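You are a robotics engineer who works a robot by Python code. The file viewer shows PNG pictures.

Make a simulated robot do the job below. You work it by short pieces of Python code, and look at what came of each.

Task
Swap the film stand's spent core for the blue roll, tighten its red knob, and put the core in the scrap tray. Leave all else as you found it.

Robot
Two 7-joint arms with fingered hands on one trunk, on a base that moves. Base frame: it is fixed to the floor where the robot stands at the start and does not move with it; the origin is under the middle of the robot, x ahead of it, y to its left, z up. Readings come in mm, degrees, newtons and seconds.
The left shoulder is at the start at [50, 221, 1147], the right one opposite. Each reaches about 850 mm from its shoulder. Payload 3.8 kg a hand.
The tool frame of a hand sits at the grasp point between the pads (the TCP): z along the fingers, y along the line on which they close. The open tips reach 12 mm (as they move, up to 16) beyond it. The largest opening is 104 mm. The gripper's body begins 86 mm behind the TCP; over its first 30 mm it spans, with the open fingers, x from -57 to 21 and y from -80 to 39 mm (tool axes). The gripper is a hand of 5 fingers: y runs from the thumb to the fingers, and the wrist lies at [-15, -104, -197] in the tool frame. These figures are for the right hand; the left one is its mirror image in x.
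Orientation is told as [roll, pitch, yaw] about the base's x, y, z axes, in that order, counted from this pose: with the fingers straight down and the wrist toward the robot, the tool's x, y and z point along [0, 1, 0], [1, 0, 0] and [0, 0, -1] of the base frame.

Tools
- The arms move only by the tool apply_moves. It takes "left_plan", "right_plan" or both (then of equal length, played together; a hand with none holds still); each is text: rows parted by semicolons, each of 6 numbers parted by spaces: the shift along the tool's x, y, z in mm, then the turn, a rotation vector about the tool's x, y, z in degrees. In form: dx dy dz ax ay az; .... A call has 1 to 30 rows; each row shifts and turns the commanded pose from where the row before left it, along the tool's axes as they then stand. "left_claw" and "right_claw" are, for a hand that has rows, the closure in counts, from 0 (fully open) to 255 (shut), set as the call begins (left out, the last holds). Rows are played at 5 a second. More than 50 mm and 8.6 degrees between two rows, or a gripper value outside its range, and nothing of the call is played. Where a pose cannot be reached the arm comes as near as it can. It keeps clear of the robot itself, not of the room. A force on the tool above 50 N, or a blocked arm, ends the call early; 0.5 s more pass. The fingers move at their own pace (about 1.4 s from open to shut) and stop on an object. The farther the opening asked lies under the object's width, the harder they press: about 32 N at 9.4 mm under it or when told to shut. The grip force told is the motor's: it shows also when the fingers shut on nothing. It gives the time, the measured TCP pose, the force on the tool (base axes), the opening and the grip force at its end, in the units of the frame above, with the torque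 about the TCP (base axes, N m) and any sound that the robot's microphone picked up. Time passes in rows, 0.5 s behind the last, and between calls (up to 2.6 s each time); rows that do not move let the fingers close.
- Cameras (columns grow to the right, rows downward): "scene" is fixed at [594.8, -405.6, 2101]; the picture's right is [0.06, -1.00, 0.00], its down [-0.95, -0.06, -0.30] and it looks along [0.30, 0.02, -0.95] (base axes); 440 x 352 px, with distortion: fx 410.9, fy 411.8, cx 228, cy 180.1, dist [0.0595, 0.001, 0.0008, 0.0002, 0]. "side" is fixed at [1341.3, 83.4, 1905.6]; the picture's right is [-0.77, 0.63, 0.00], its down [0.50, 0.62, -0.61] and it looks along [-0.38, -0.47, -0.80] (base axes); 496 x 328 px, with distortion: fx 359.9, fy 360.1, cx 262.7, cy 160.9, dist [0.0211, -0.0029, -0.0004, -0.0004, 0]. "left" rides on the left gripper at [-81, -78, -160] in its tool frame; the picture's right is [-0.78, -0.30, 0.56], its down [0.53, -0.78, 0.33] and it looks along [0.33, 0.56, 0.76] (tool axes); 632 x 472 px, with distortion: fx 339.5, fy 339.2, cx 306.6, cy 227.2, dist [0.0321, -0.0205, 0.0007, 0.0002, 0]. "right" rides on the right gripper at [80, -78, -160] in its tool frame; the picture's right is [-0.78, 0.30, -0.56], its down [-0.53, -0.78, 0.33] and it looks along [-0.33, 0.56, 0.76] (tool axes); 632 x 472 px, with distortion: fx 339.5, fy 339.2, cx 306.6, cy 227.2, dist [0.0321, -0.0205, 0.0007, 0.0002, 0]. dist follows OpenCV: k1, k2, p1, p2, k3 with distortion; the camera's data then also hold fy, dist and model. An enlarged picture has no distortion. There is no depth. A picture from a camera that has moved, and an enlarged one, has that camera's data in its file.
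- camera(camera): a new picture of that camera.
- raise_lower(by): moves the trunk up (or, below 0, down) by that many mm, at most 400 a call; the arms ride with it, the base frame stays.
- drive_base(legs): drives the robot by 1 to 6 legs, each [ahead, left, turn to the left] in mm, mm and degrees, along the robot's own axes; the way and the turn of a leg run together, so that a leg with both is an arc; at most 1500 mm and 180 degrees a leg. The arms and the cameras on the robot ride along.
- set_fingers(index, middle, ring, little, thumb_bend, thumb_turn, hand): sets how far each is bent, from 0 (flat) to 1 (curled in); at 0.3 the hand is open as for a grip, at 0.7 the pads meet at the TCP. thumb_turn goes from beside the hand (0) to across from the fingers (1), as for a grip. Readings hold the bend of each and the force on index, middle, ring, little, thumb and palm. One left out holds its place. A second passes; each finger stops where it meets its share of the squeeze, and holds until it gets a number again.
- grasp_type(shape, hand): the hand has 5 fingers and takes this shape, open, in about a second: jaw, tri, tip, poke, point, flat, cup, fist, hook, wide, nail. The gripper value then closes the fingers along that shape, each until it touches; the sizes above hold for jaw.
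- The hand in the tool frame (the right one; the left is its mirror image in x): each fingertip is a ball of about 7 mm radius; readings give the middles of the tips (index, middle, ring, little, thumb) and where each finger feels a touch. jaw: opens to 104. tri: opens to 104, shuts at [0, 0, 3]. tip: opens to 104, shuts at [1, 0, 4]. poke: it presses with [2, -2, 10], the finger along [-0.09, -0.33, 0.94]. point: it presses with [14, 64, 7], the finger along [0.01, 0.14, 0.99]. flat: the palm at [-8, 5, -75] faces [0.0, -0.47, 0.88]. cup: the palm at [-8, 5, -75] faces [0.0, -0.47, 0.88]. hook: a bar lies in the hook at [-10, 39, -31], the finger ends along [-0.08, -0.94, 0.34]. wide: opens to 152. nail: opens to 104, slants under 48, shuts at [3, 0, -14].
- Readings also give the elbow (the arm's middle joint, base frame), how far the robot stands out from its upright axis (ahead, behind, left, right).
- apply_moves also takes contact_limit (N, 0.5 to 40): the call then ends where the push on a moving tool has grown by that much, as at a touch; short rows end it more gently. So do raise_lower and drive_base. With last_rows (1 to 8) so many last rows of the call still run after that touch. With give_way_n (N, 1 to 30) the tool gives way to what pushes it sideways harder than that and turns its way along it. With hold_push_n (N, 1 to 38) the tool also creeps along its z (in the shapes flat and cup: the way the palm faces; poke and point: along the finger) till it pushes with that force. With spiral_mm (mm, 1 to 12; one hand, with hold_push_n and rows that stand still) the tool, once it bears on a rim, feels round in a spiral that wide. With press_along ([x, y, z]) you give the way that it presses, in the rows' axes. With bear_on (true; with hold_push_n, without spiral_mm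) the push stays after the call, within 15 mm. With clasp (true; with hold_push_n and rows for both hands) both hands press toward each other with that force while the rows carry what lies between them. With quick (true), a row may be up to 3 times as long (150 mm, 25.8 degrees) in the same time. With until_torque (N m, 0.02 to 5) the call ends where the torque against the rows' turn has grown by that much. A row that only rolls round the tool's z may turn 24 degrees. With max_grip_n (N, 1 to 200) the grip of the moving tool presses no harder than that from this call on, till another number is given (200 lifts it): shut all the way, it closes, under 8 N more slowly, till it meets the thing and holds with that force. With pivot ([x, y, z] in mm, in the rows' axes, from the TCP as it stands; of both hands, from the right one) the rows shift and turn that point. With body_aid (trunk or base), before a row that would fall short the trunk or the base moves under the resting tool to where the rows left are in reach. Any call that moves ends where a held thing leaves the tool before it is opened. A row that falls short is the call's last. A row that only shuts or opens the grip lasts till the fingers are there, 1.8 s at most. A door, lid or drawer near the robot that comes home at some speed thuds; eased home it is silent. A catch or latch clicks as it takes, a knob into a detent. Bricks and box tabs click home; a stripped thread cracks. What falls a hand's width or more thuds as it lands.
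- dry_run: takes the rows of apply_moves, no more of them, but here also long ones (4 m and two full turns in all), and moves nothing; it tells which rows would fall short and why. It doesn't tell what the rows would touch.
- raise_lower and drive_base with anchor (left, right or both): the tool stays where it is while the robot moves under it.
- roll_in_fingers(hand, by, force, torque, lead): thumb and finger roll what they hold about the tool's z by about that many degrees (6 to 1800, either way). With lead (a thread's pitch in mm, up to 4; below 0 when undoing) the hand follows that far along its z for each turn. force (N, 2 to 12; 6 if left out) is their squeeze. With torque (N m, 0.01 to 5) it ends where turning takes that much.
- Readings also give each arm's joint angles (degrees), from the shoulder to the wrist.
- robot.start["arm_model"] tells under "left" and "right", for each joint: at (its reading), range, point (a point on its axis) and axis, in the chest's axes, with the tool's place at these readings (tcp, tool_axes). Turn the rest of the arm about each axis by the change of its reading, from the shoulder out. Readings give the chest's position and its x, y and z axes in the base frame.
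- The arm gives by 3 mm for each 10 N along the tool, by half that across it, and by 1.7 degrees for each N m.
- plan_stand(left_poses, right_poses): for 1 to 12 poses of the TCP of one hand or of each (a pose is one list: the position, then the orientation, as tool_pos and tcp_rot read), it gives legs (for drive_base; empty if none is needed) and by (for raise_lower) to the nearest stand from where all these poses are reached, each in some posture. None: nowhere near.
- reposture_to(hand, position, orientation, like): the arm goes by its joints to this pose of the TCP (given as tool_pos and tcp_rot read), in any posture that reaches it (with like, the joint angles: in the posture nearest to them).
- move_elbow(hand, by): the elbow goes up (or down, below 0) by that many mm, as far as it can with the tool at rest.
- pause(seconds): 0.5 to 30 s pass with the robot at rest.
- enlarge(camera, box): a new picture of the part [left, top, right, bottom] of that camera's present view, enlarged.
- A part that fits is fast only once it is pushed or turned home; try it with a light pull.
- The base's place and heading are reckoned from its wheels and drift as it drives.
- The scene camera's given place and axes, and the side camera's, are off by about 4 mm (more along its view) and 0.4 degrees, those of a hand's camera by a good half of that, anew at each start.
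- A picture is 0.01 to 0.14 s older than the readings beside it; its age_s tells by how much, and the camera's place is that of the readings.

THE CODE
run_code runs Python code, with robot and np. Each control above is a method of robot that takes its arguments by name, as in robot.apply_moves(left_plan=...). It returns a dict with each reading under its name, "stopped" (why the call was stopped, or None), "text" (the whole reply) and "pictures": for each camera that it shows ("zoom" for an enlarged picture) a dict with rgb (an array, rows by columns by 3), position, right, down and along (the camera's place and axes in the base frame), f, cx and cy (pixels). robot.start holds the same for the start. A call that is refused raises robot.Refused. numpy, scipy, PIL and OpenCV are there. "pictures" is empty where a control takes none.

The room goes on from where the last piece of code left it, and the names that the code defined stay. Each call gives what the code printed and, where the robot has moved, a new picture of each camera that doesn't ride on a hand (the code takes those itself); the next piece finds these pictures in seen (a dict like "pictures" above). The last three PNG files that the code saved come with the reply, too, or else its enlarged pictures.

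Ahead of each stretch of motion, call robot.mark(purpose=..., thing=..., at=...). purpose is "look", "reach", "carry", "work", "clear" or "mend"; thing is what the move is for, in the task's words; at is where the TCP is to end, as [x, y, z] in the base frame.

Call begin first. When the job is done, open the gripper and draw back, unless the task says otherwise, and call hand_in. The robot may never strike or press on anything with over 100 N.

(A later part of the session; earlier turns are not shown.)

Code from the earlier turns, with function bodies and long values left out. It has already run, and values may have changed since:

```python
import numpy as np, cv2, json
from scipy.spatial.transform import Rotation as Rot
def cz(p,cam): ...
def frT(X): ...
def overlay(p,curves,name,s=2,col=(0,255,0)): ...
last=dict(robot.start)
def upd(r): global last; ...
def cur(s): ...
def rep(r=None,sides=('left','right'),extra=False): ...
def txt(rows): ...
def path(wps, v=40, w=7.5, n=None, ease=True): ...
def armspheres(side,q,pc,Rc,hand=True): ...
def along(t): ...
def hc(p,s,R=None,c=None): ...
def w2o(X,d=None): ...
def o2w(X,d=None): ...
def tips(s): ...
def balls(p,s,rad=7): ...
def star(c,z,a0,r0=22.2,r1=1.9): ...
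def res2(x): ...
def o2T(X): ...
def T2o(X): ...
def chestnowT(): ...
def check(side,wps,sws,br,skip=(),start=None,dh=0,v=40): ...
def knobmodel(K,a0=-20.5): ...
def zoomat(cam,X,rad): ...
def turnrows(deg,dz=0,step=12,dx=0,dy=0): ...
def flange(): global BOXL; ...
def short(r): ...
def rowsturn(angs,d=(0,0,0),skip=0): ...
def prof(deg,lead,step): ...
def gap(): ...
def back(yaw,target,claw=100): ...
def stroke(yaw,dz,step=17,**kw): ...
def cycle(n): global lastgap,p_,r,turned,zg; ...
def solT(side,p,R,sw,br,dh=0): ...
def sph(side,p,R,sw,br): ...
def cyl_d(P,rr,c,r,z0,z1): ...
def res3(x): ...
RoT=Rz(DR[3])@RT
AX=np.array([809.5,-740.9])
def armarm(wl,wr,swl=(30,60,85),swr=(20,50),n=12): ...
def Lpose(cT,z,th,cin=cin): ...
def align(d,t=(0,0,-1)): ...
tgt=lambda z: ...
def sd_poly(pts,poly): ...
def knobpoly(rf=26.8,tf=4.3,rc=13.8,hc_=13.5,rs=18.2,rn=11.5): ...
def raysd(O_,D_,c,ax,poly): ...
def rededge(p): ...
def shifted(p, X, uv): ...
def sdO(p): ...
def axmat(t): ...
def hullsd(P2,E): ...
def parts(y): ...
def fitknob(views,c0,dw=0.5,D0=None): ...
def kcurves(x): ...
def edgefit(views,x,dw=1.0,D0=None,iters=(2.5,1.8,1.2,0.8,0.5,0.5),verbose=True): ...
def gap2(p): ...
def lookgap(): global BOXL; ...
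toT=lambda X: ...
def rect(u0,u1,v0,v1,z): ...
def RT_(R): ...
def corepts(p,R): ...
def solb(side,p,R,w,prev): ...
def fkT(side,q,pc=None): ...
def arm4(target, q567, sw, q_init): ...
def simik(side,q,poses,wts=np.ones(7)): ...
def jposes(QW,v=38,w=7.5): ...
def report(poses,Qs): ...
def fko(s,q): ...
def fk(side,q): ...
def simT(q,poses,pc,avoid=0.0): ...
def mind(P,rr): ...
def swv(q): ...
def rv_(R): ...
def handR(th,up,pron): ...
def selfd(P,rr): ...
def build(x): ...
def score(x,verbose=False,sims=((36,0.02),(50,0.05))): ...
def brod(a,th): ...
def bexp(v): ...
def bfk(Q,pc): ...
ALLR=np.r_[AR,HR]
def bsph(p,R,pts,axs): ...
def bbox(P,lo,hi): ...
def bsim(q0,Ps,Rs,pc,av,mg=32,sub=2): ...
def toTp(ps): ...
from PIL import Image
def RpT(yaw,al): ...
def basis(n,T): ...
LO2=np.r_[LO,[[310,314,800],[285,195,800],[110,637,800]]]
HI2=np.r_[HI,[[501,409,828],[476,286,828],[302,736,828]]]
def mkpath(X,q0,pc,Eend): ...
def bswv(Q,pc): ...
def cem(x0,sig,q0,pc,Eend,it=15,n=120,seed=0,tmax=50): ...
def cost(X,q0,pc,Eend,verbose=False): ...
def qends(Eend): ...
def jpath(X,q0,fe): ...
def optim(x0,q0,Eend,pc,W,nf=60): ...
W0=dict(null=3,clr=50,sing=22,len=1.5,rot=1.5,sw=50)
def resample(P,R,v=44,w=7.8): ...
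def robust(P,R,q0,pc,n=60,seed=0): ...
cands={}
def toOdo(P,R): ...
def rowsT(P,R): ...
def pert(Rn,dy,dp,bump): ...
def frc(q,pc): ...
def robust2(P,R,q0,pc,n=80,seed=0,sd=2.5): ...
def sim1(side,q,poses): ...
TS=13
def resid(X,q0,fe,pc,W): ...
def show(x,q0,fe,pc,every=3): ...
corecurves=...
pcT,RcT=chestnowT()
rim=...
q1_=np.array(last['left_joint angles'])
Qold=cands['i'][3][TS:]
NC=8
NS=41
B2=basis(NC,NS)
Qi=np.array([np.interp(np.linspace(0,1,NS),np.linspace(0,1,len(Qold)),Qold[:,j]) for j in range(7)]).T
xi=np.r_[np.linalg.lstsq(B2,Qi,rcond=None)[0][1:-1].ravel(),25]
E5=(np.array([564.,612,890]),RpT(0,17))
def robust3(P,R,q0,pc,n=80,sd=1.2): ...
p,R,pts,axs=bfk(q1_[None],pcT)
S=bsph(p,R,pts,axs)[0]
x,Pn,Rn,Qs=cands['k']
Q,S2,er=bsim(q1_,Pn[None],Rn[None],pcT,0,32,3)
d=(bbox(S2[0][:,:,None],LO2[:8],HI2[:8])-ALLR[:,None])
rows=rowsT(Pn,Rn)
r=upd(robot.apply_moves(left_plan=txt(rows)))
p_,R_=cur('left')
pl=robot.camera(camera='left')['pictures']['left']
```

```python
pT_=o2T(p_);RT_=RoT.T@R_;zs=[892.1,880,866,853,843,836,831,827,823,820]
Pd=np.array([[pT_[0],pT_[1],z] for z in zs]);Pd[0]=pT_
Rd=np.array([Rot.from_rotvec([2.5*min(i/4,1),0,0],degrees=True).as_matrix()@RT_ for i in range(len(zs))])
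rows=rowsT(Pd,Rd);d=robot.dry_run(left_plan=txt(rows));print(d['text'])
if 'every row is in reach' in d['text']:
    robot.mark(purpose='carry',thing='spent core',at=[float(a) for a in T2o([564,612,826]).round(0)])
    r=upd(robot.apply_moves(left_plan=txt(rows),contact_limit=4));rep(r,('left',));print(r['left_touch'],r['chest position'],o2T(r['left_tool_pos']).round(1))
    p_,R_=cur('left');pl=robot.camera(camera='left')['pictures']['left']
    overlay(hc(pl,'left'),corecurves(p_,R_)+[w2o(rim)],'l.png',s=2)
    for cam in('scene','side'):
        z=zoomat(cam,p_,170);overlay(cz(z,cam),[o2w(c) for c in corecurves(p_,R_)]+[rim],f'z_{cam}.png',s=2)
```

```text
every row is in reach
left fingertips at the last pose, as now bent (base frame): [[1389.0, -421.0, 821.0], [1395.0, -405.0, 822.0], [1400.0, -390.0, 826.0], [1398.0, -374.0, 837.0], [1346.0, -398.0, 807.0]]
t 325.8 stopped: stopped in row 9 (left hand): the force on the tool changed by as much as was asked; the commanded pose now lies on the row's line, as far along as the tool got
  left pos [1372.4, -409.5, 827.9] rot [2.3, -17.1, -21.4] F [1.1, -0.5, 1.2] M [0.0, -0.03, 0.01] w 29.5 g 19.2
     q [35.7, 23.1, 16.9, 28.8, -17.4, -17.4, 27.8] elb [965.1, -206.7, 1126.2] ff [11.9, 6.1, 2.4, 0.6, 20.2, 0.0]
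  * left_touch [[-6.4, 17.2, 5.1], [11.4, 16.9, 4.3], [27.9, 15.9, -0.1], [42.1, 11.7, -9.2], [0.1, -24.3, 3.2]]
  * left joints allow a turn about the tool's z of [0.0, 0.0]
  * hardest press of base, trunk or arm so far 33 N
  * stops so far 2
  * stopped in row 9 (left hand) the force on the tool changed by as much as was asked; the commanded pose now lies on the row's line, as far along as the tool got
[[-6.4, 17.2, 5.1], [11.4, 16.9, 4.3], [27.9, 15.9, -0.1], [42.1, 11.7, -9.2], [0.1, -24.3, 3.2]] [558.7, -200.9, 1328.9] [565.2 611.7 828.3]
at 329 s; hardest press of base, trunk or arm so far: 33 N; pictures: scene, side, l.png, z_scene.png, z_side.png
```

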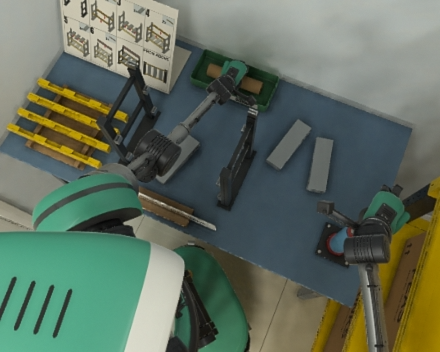

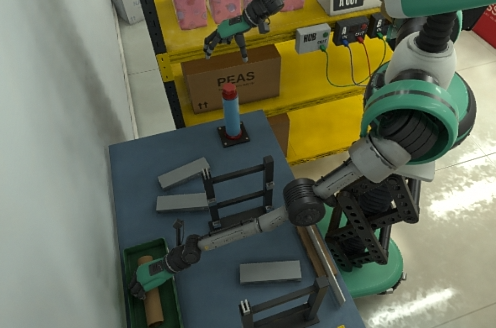

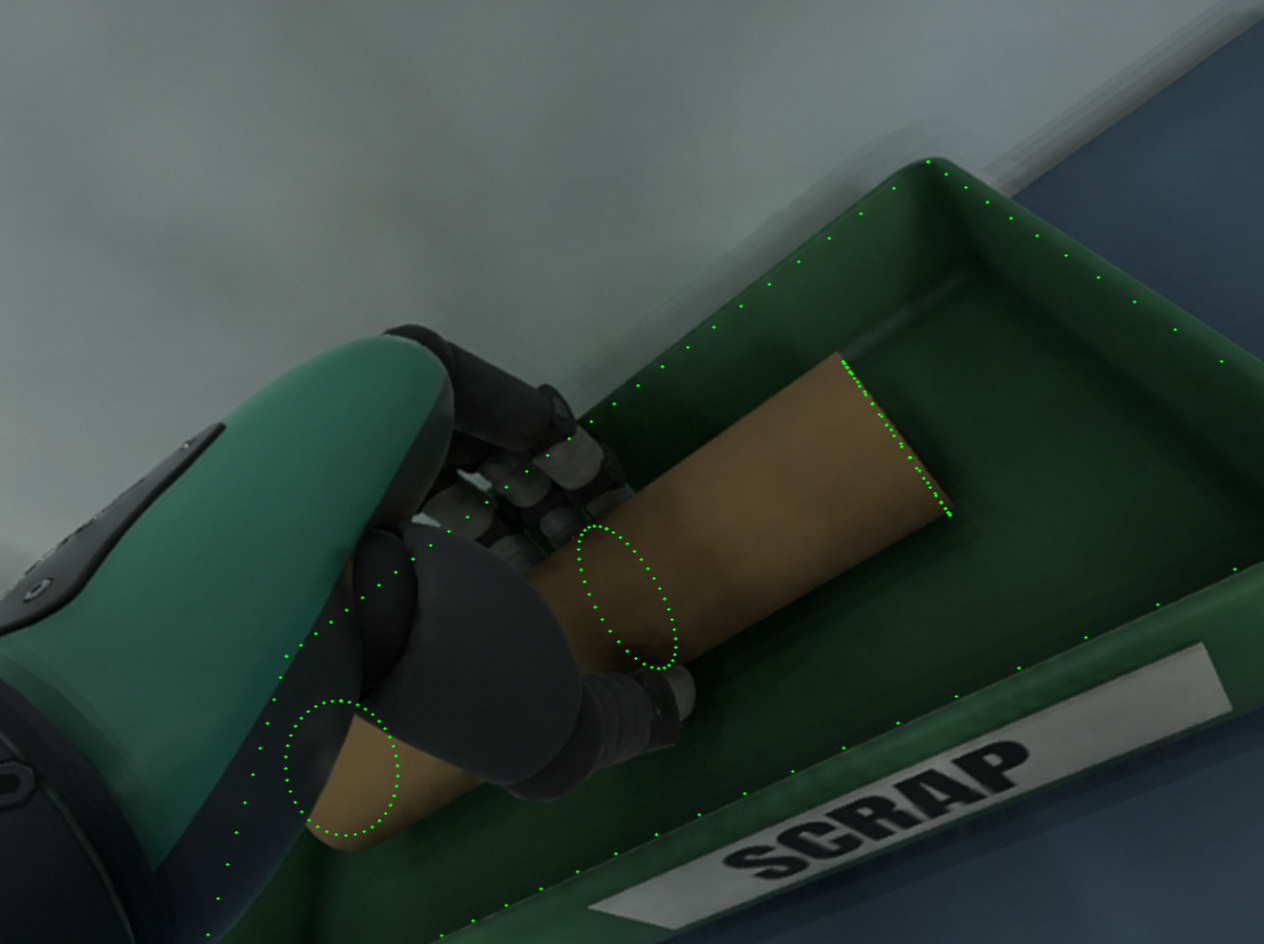

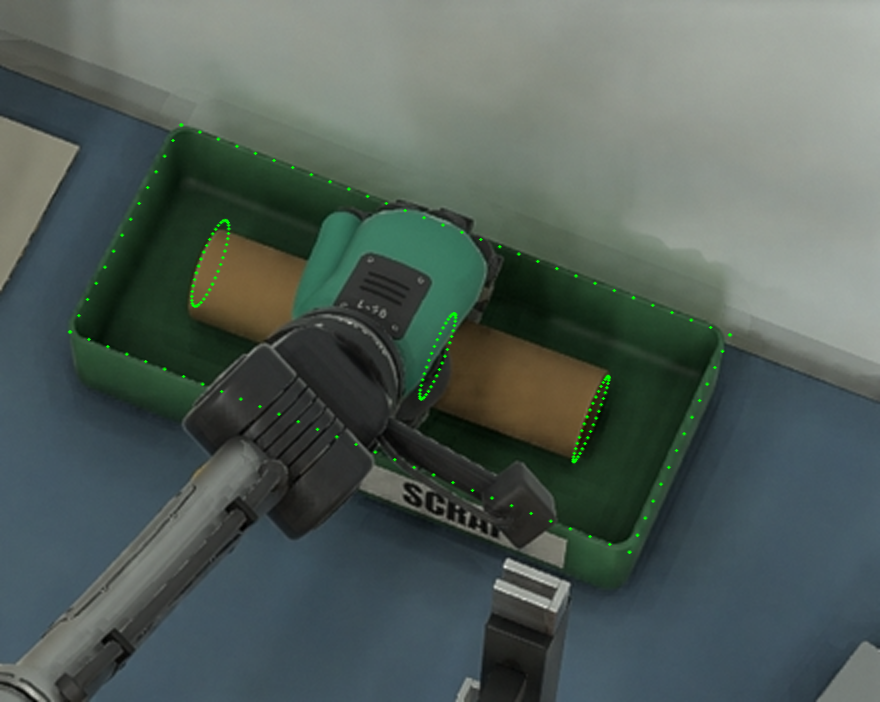

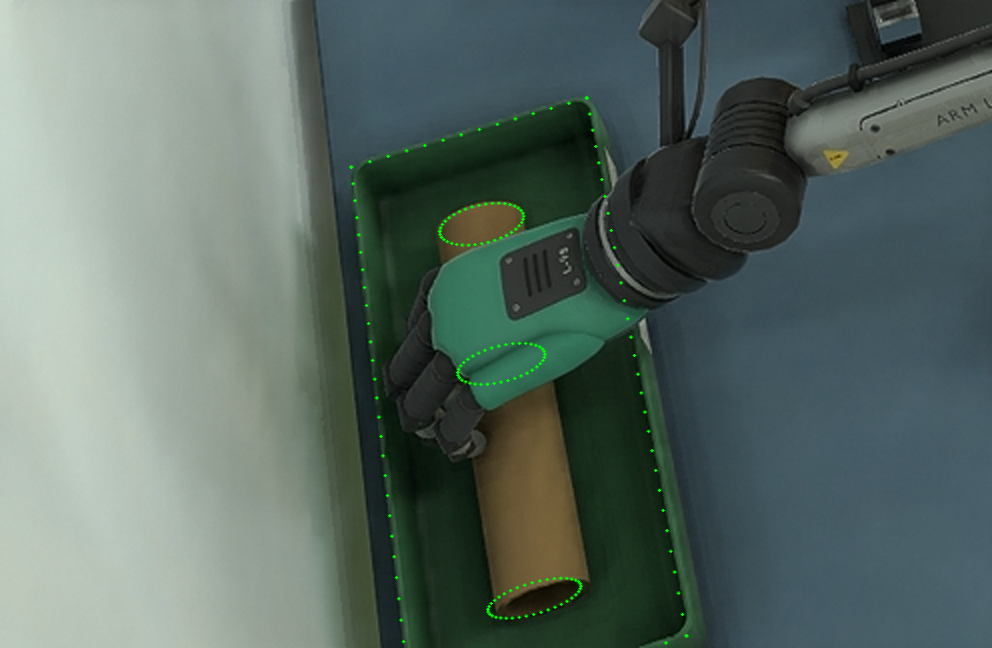

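```python
pT_=o2T(p_);RT_=RoT.T@R_;q2_=np.array(last['left_joint angles']);pcT,RcT=chestnowT()
up1=pT_+np.array([-11,0,60.]);END=(np.array([400.,628,1090]),RpT(0,32))
ps=path([(up1,RT_),(np.array([505.,618,985]),RpT(0,23)),END],38);P2=np.array([a for a,b in ps]);R2=np.array([b for a,b in ps])
P1=np.array([pT_+(up1-pT_)*t for t in(0,.12,.4,.75,1)]);R1=np.array([RT_]*5)
Q,S2,er=bsim(q2_,np.r_[P1,P2[1:]][None],np.r_[R1,R2[1:]][None],pcT,0,32,3);d=(bbox(S2[0][:,:23,None],LO2[:8],HI2[:8])-ALLR[:23,None])
print('clear R',d[:,:,:2].min().round(0),'L',d[:,:,2:4].min().round(0),'sign',d[:,:,4].min().round(0),Q[0,-1].round(0),swv(Q[0,-1]),S2[0,-1,3:5].mean(0).round(0))
rows1=rowsT(P1,R1);rows2=rowsT(P2,R2);dd=robot.dry_run(left_plan=txt(np.r_[rows1,rows2]));print(dd['text'])
if d[:,:,:5].min()>35 and 'every row is in reach' in dd['text']:
    robot.mark(purpose='clear',thing='spent core',at=[float(a) for a in T2o(END[0]).round(0)])
    r=upd(robot.apply_moves(left_plan=txt(np.r_[np.zeros((3,6)),rows1]),left_claw=105));rep(r,('left',))
    if not r['stopped'] and r['left_width']>48:
        r=upd(robot.apply_moves(left_plan=txt(rows2),left_claw=0));rep(r)
    pl=robot.camera(camera='left')['pictures']['left'];Image.fromarray(pl['rgb']).resize((1264,944),Image.LANCZOS).save('l.png')
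    for cam in('scene','side'):
        z=zoomat(cam,T2o([558,630,820]),190);overlay(cz(z,cam),[rim],f'z_{cam}.png',s=2)
```

```text
clear R 22.0 L 67.0 sign 139.0 [ -9.  14.  28. 126.  -5. -58.  22.] 17.618776350007813 [ -66.  745. 1048.]
every row is in reach
left fingertips at the last pose, as now bent (base frame): [[1239.0, -348.0, 1097.0], [1245.0, -332.0, 1097.0], [1249.0, -316.0, 1101.0], [1245.0, -298.0, 1110.0], [1200.0, -326.0, 1071.0]]
at 331 s; hardest press of base, trunk or arm so far: 33 N; pictures: scene, side
```

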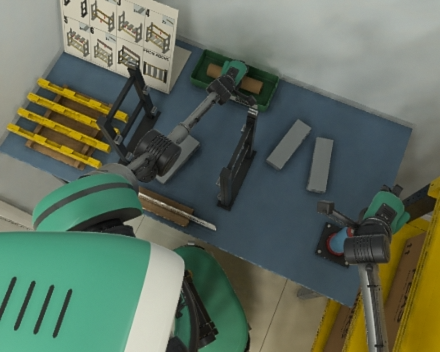

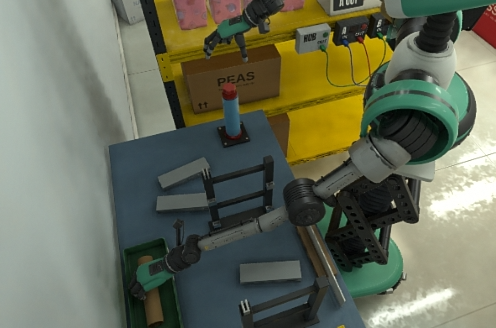

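```python
END=(np.array([440.,645,1140]),RpT(0,27))
ps=path([(up1,RT_),(np.array([530.,630,1010]),RpT(0,20)),END],38);P2=np.array([a for a,b in ps]);R2=np.array([b for a,b in ps])
Q,S2,er=bsim(q2_,np.r_[P1,P2[1:]][None],np.r_[R1,R2[1:]][None],pcT,0,32,3);d=(bbox(S2[0][:,:23,None],LO2[:8],HI2[:8])-ALLR[:23,None])
print('clear R',d[:,:,:2].min().round(0),'L',d[:,:,2:4].min().round(0),'sign',d[:,:,4].min().round(0),Q[0,-1].round(0),swv(Q[0,-1]),S2[0,-1,3:5].mean(0).round(0))
rows2=rowsT(P2,R2);dd=robot.dry_run(left_plan=txt(np.r_[rows1,rows2]));print(dd['text'])
if d[:,:,:5].min()>40 and 'every row is in reach' in dd['text']:
    robot.mark(purpose='clear',thing='spent core',at=[float(a) for a in T2o(END[0]).round(0)])
    r=upd(robot.apply_moves(left_plan=txt(np.r_[np.zeros((3,6)),rows1]),left_claw=105));rep(r,('left',))
    if not r['stopped'] and r['left_width']>48:
        r=upd(robot.apply_moves(left_plan=txt(rows2),left_claw=0));rep(r)
    pl=robot.camera(camera='left')['pictures']['left'];Image.fromarray(pl['rgb']).resize((1264,944),Image.LANCZOS).save('l.png')
    for cam in('scene','side'):
        z=zoomat(cam,T2o([558,630,820]),190);overlay(cz(z,cam),[rim],f'z_{cam}.png',s=2)
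```

```text
clear R 62.0 L 52.0 sign 145.0 [  3.  24.  30. 119.   5. -71.  18.] 19.329096261305924 [  10.  750. 1071.]
every row is in reach
left fingertips at the last pose, as now bent (base frame): [[1283.0, -346.0, 1145.0], [1289.0, -331.0, 1145.0], [1293.0, -315.0, 1149.0], [1290.0, -298.0, 1158.0], [1242.0, -325.0, 1123.0]]
t 336.7 stopped: None
  left pos [1361.7, -404.6, 889.8] rot [2.3, -17.2, -21.4] F [0.8, -0.3, 0.1] M [-0.01, 0.0, 0.02] w 62.7 g 0.0
     q [23.9, 22.6, 17.2, 56.9, -6.8, -34.8, 21.5] elb [935.5, -171.0, 1095.4] ff [0.1, 0.0, 0.0, 0.0, 0.1, 0.0]
  * left joints allow a turn about the tool's z of [60.0, -60.0]
  * hardest press of base, trunk or arm so far 33 N
  * stops so far 2
t 339.1 stopped: None
  left pos [1266.6, -333.9, 1139.6] rot [0.2, -26.9, -21.0] F [0.1, -0.2, -0.6] M [-0.01, -0.02, -0.05] w 95.5 g 0.0
     q [3.5, 23.8, 30.2, 119.7, 4.5, -71.0, 17.2] elb [900.2, -86.2, 1071.2] ff [0.0, 0.1, 0.1, 0.0, 0.0, 0.0]
  right pos [824.1, -718.5, 1199.2] rot [-0.3, -9.9, -37.6] F [-0.8, -0.4, -0.2] M [0.02, -0.03, 0.0] w 95.8 g 0.0
     q [96.5, 39.4, -89.2, 102.4, 61.0, -60.3, 50.4] elb [378.6, -643.7, 1354.9] ff [0.0, 0.1, 0.0, 0.0, 0.1, 0.0]
  * left joints allow a turn about the tool's z of [220.0, -210.0]
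  * hardest press of base, trunk or arm so far 33 N
  * stops so far 2
at 343 s; hardest press of base, trunk or arm so far: 33 N; pictures: scene, side, l.png, z_scene.png, z_side.png
```

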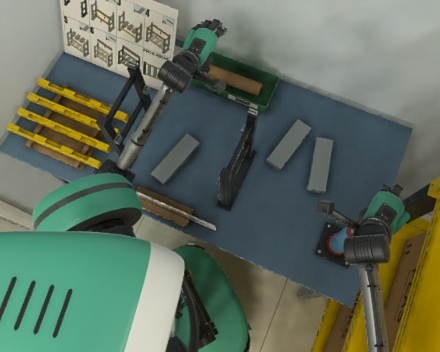

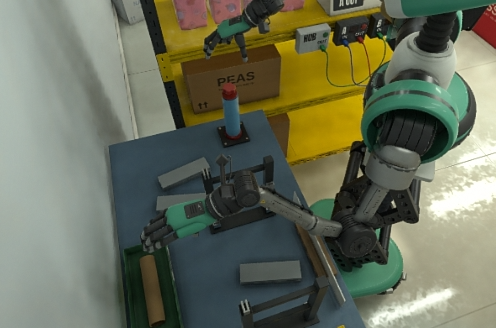

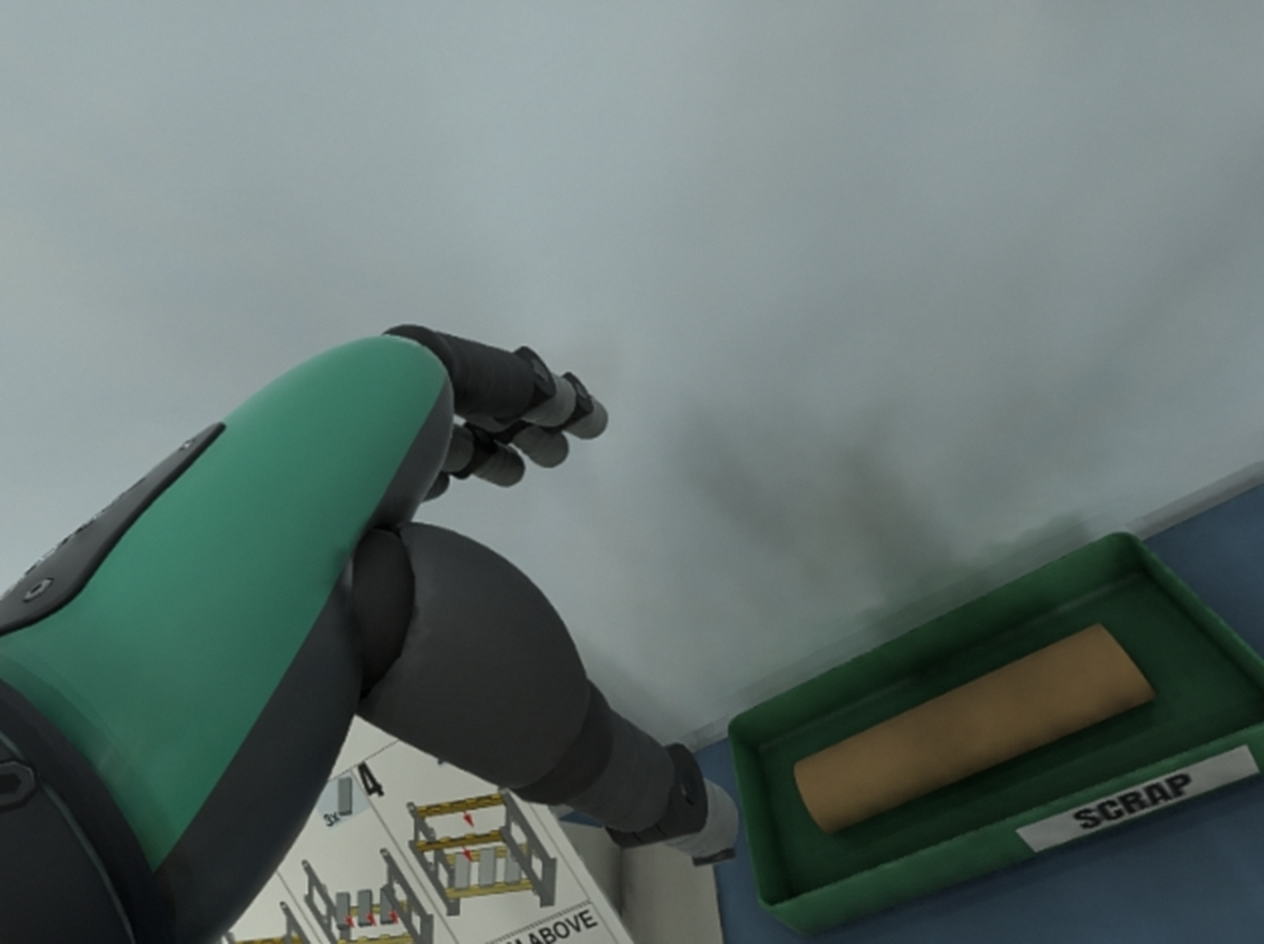

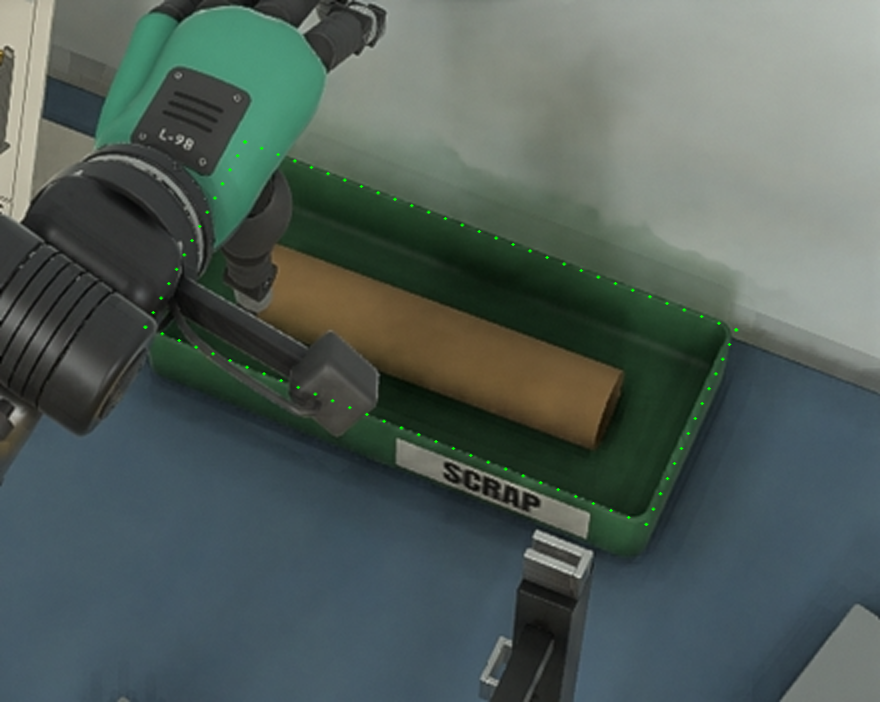

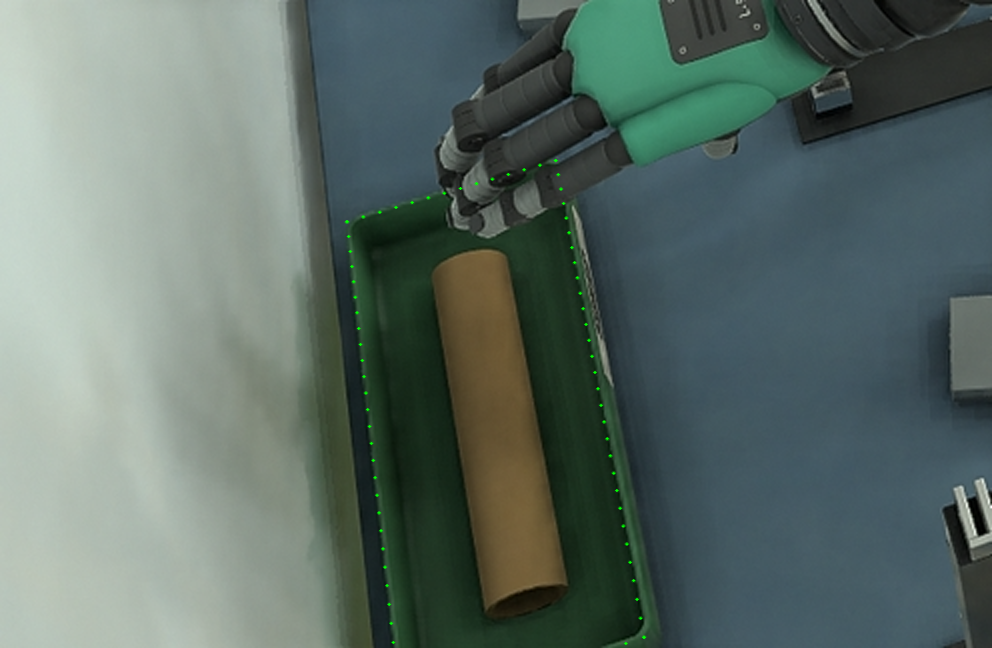

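```python
a=robot.camera(camera='scene')['pictures']['scene'];b=robot.camera(camera='side')['pictures']['side']
Image.fromarray(np.concatenate([robot.start['pictures']['scene']['rgb'],a['rgb']],1)).resize((1760,704),Image.LANCZOS).save('c1.png')
Image.fromarray(np.concatenate([robot.start['pictures']['side']['rgb'],b['rgb']],1)).resize((1984,656),Image.LANCZOS).save('c2.png')
z1=zoomat('side',np.r_[AX[:2],940],150)['rgb'];z2=robot.enlarge(camera='side',box=[285,5,415,91])['pictures']['zoom']['rgb']
hh=min(z1.shape[0],z2.shape[0]);im=np.concatenate([z1[:hh],z2[:hh]],1);Image.fromarray(im).resize((im.shape[1]*2,hh*2),Image.LANCZOS).save('c3.png')
```

```text
at 348 s; hardest press of base, trunk or arm so far: 33 N; pictures: c1.png, c2.png, c3.png
```

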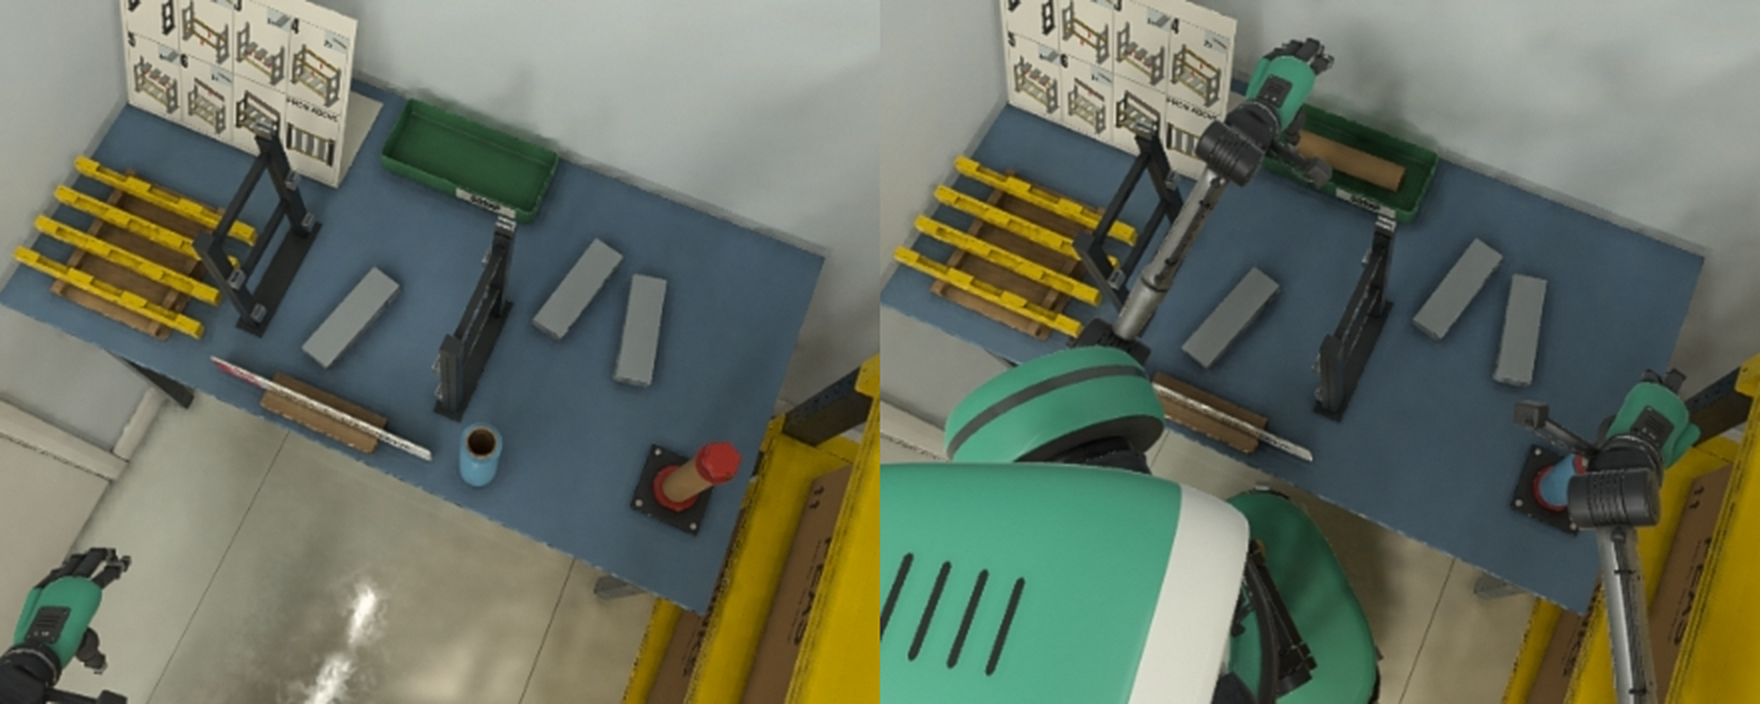

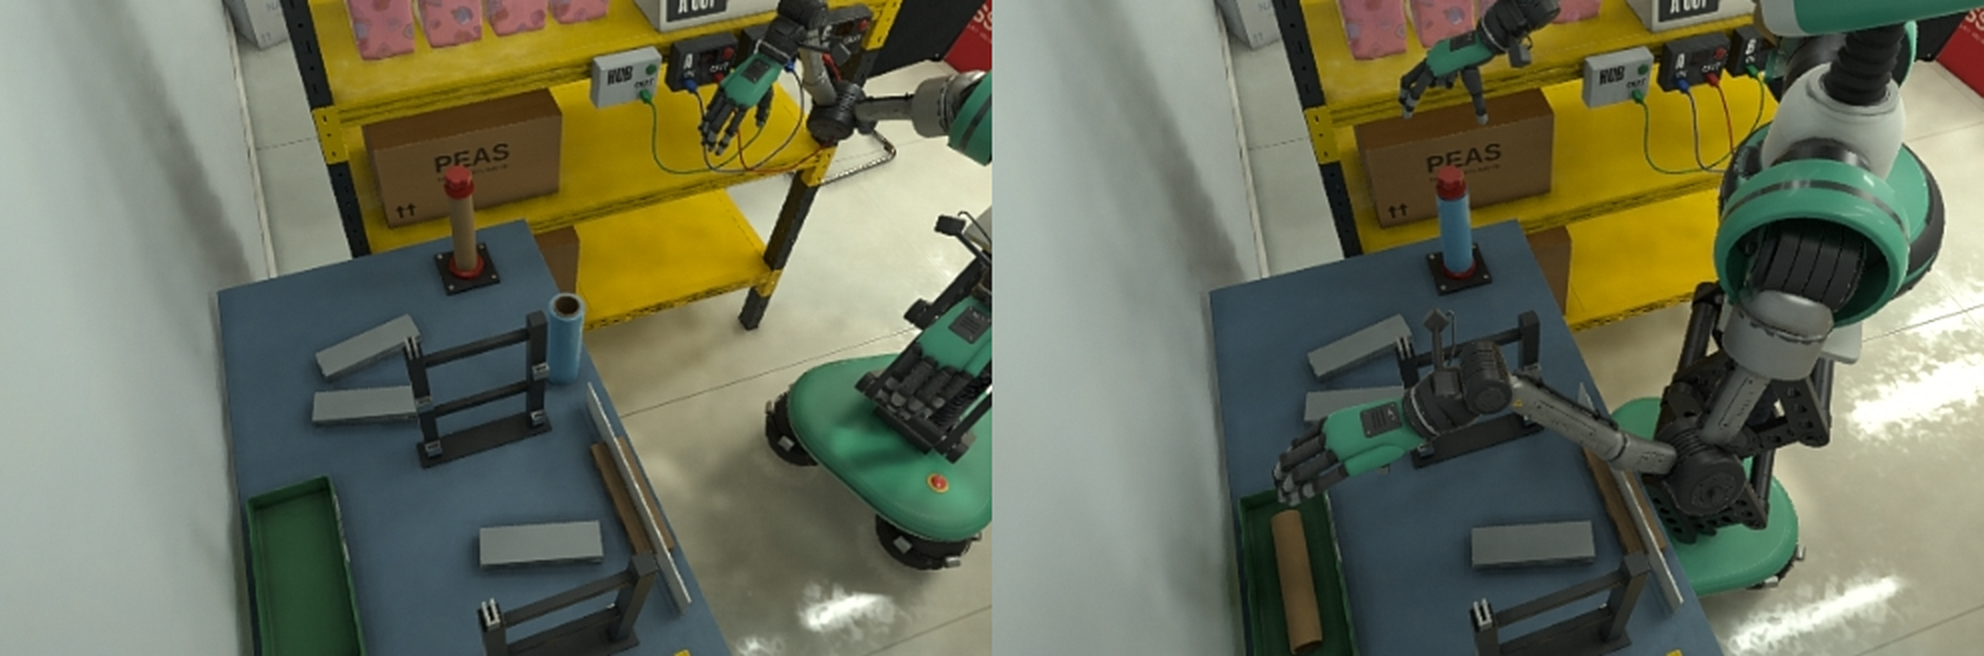

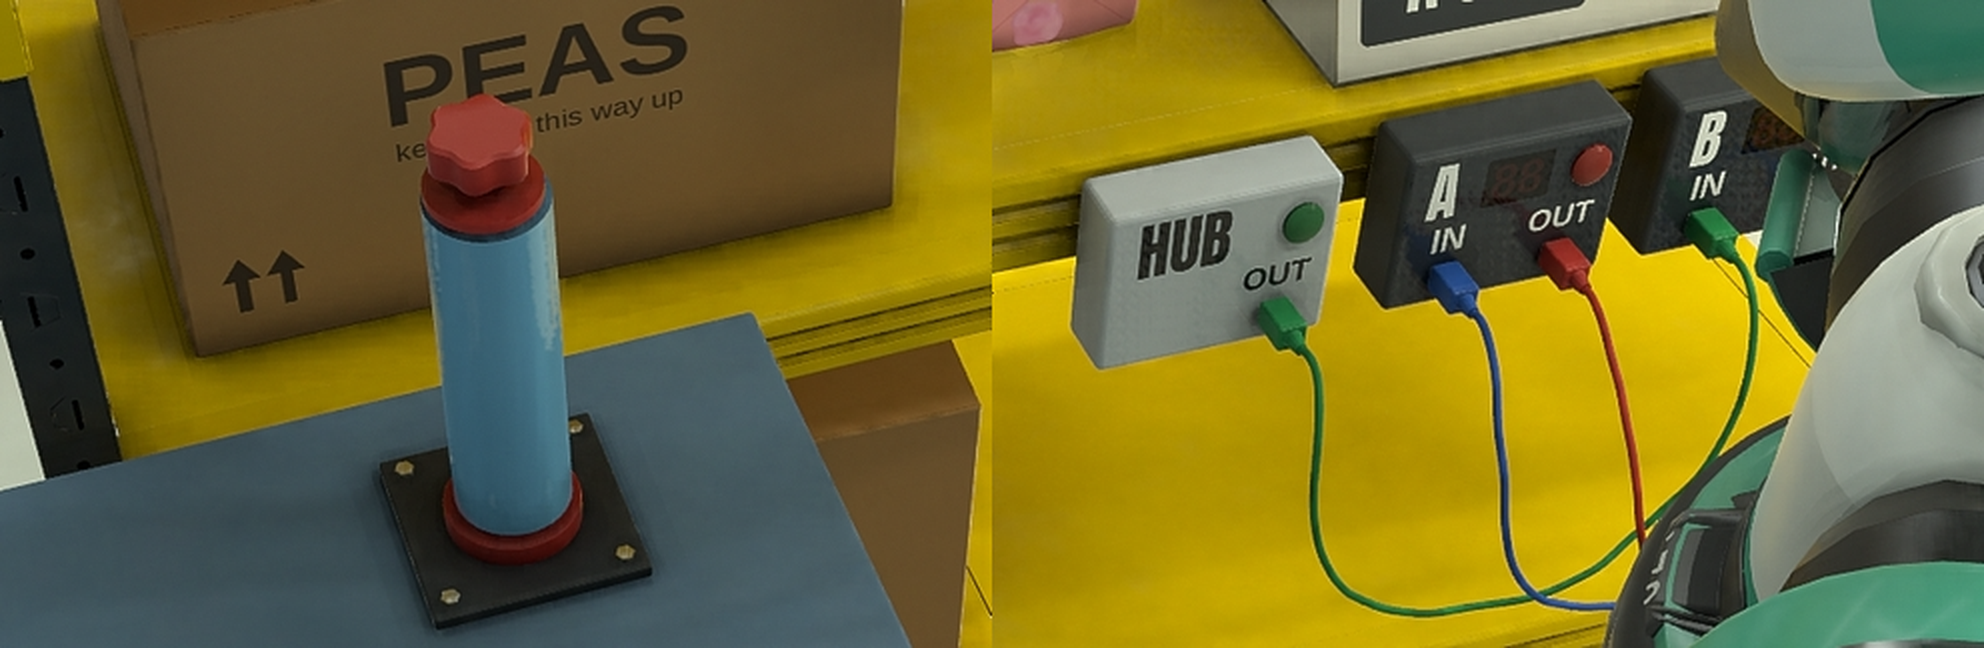

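Request:
hand_in()

```text
Handed in.
```

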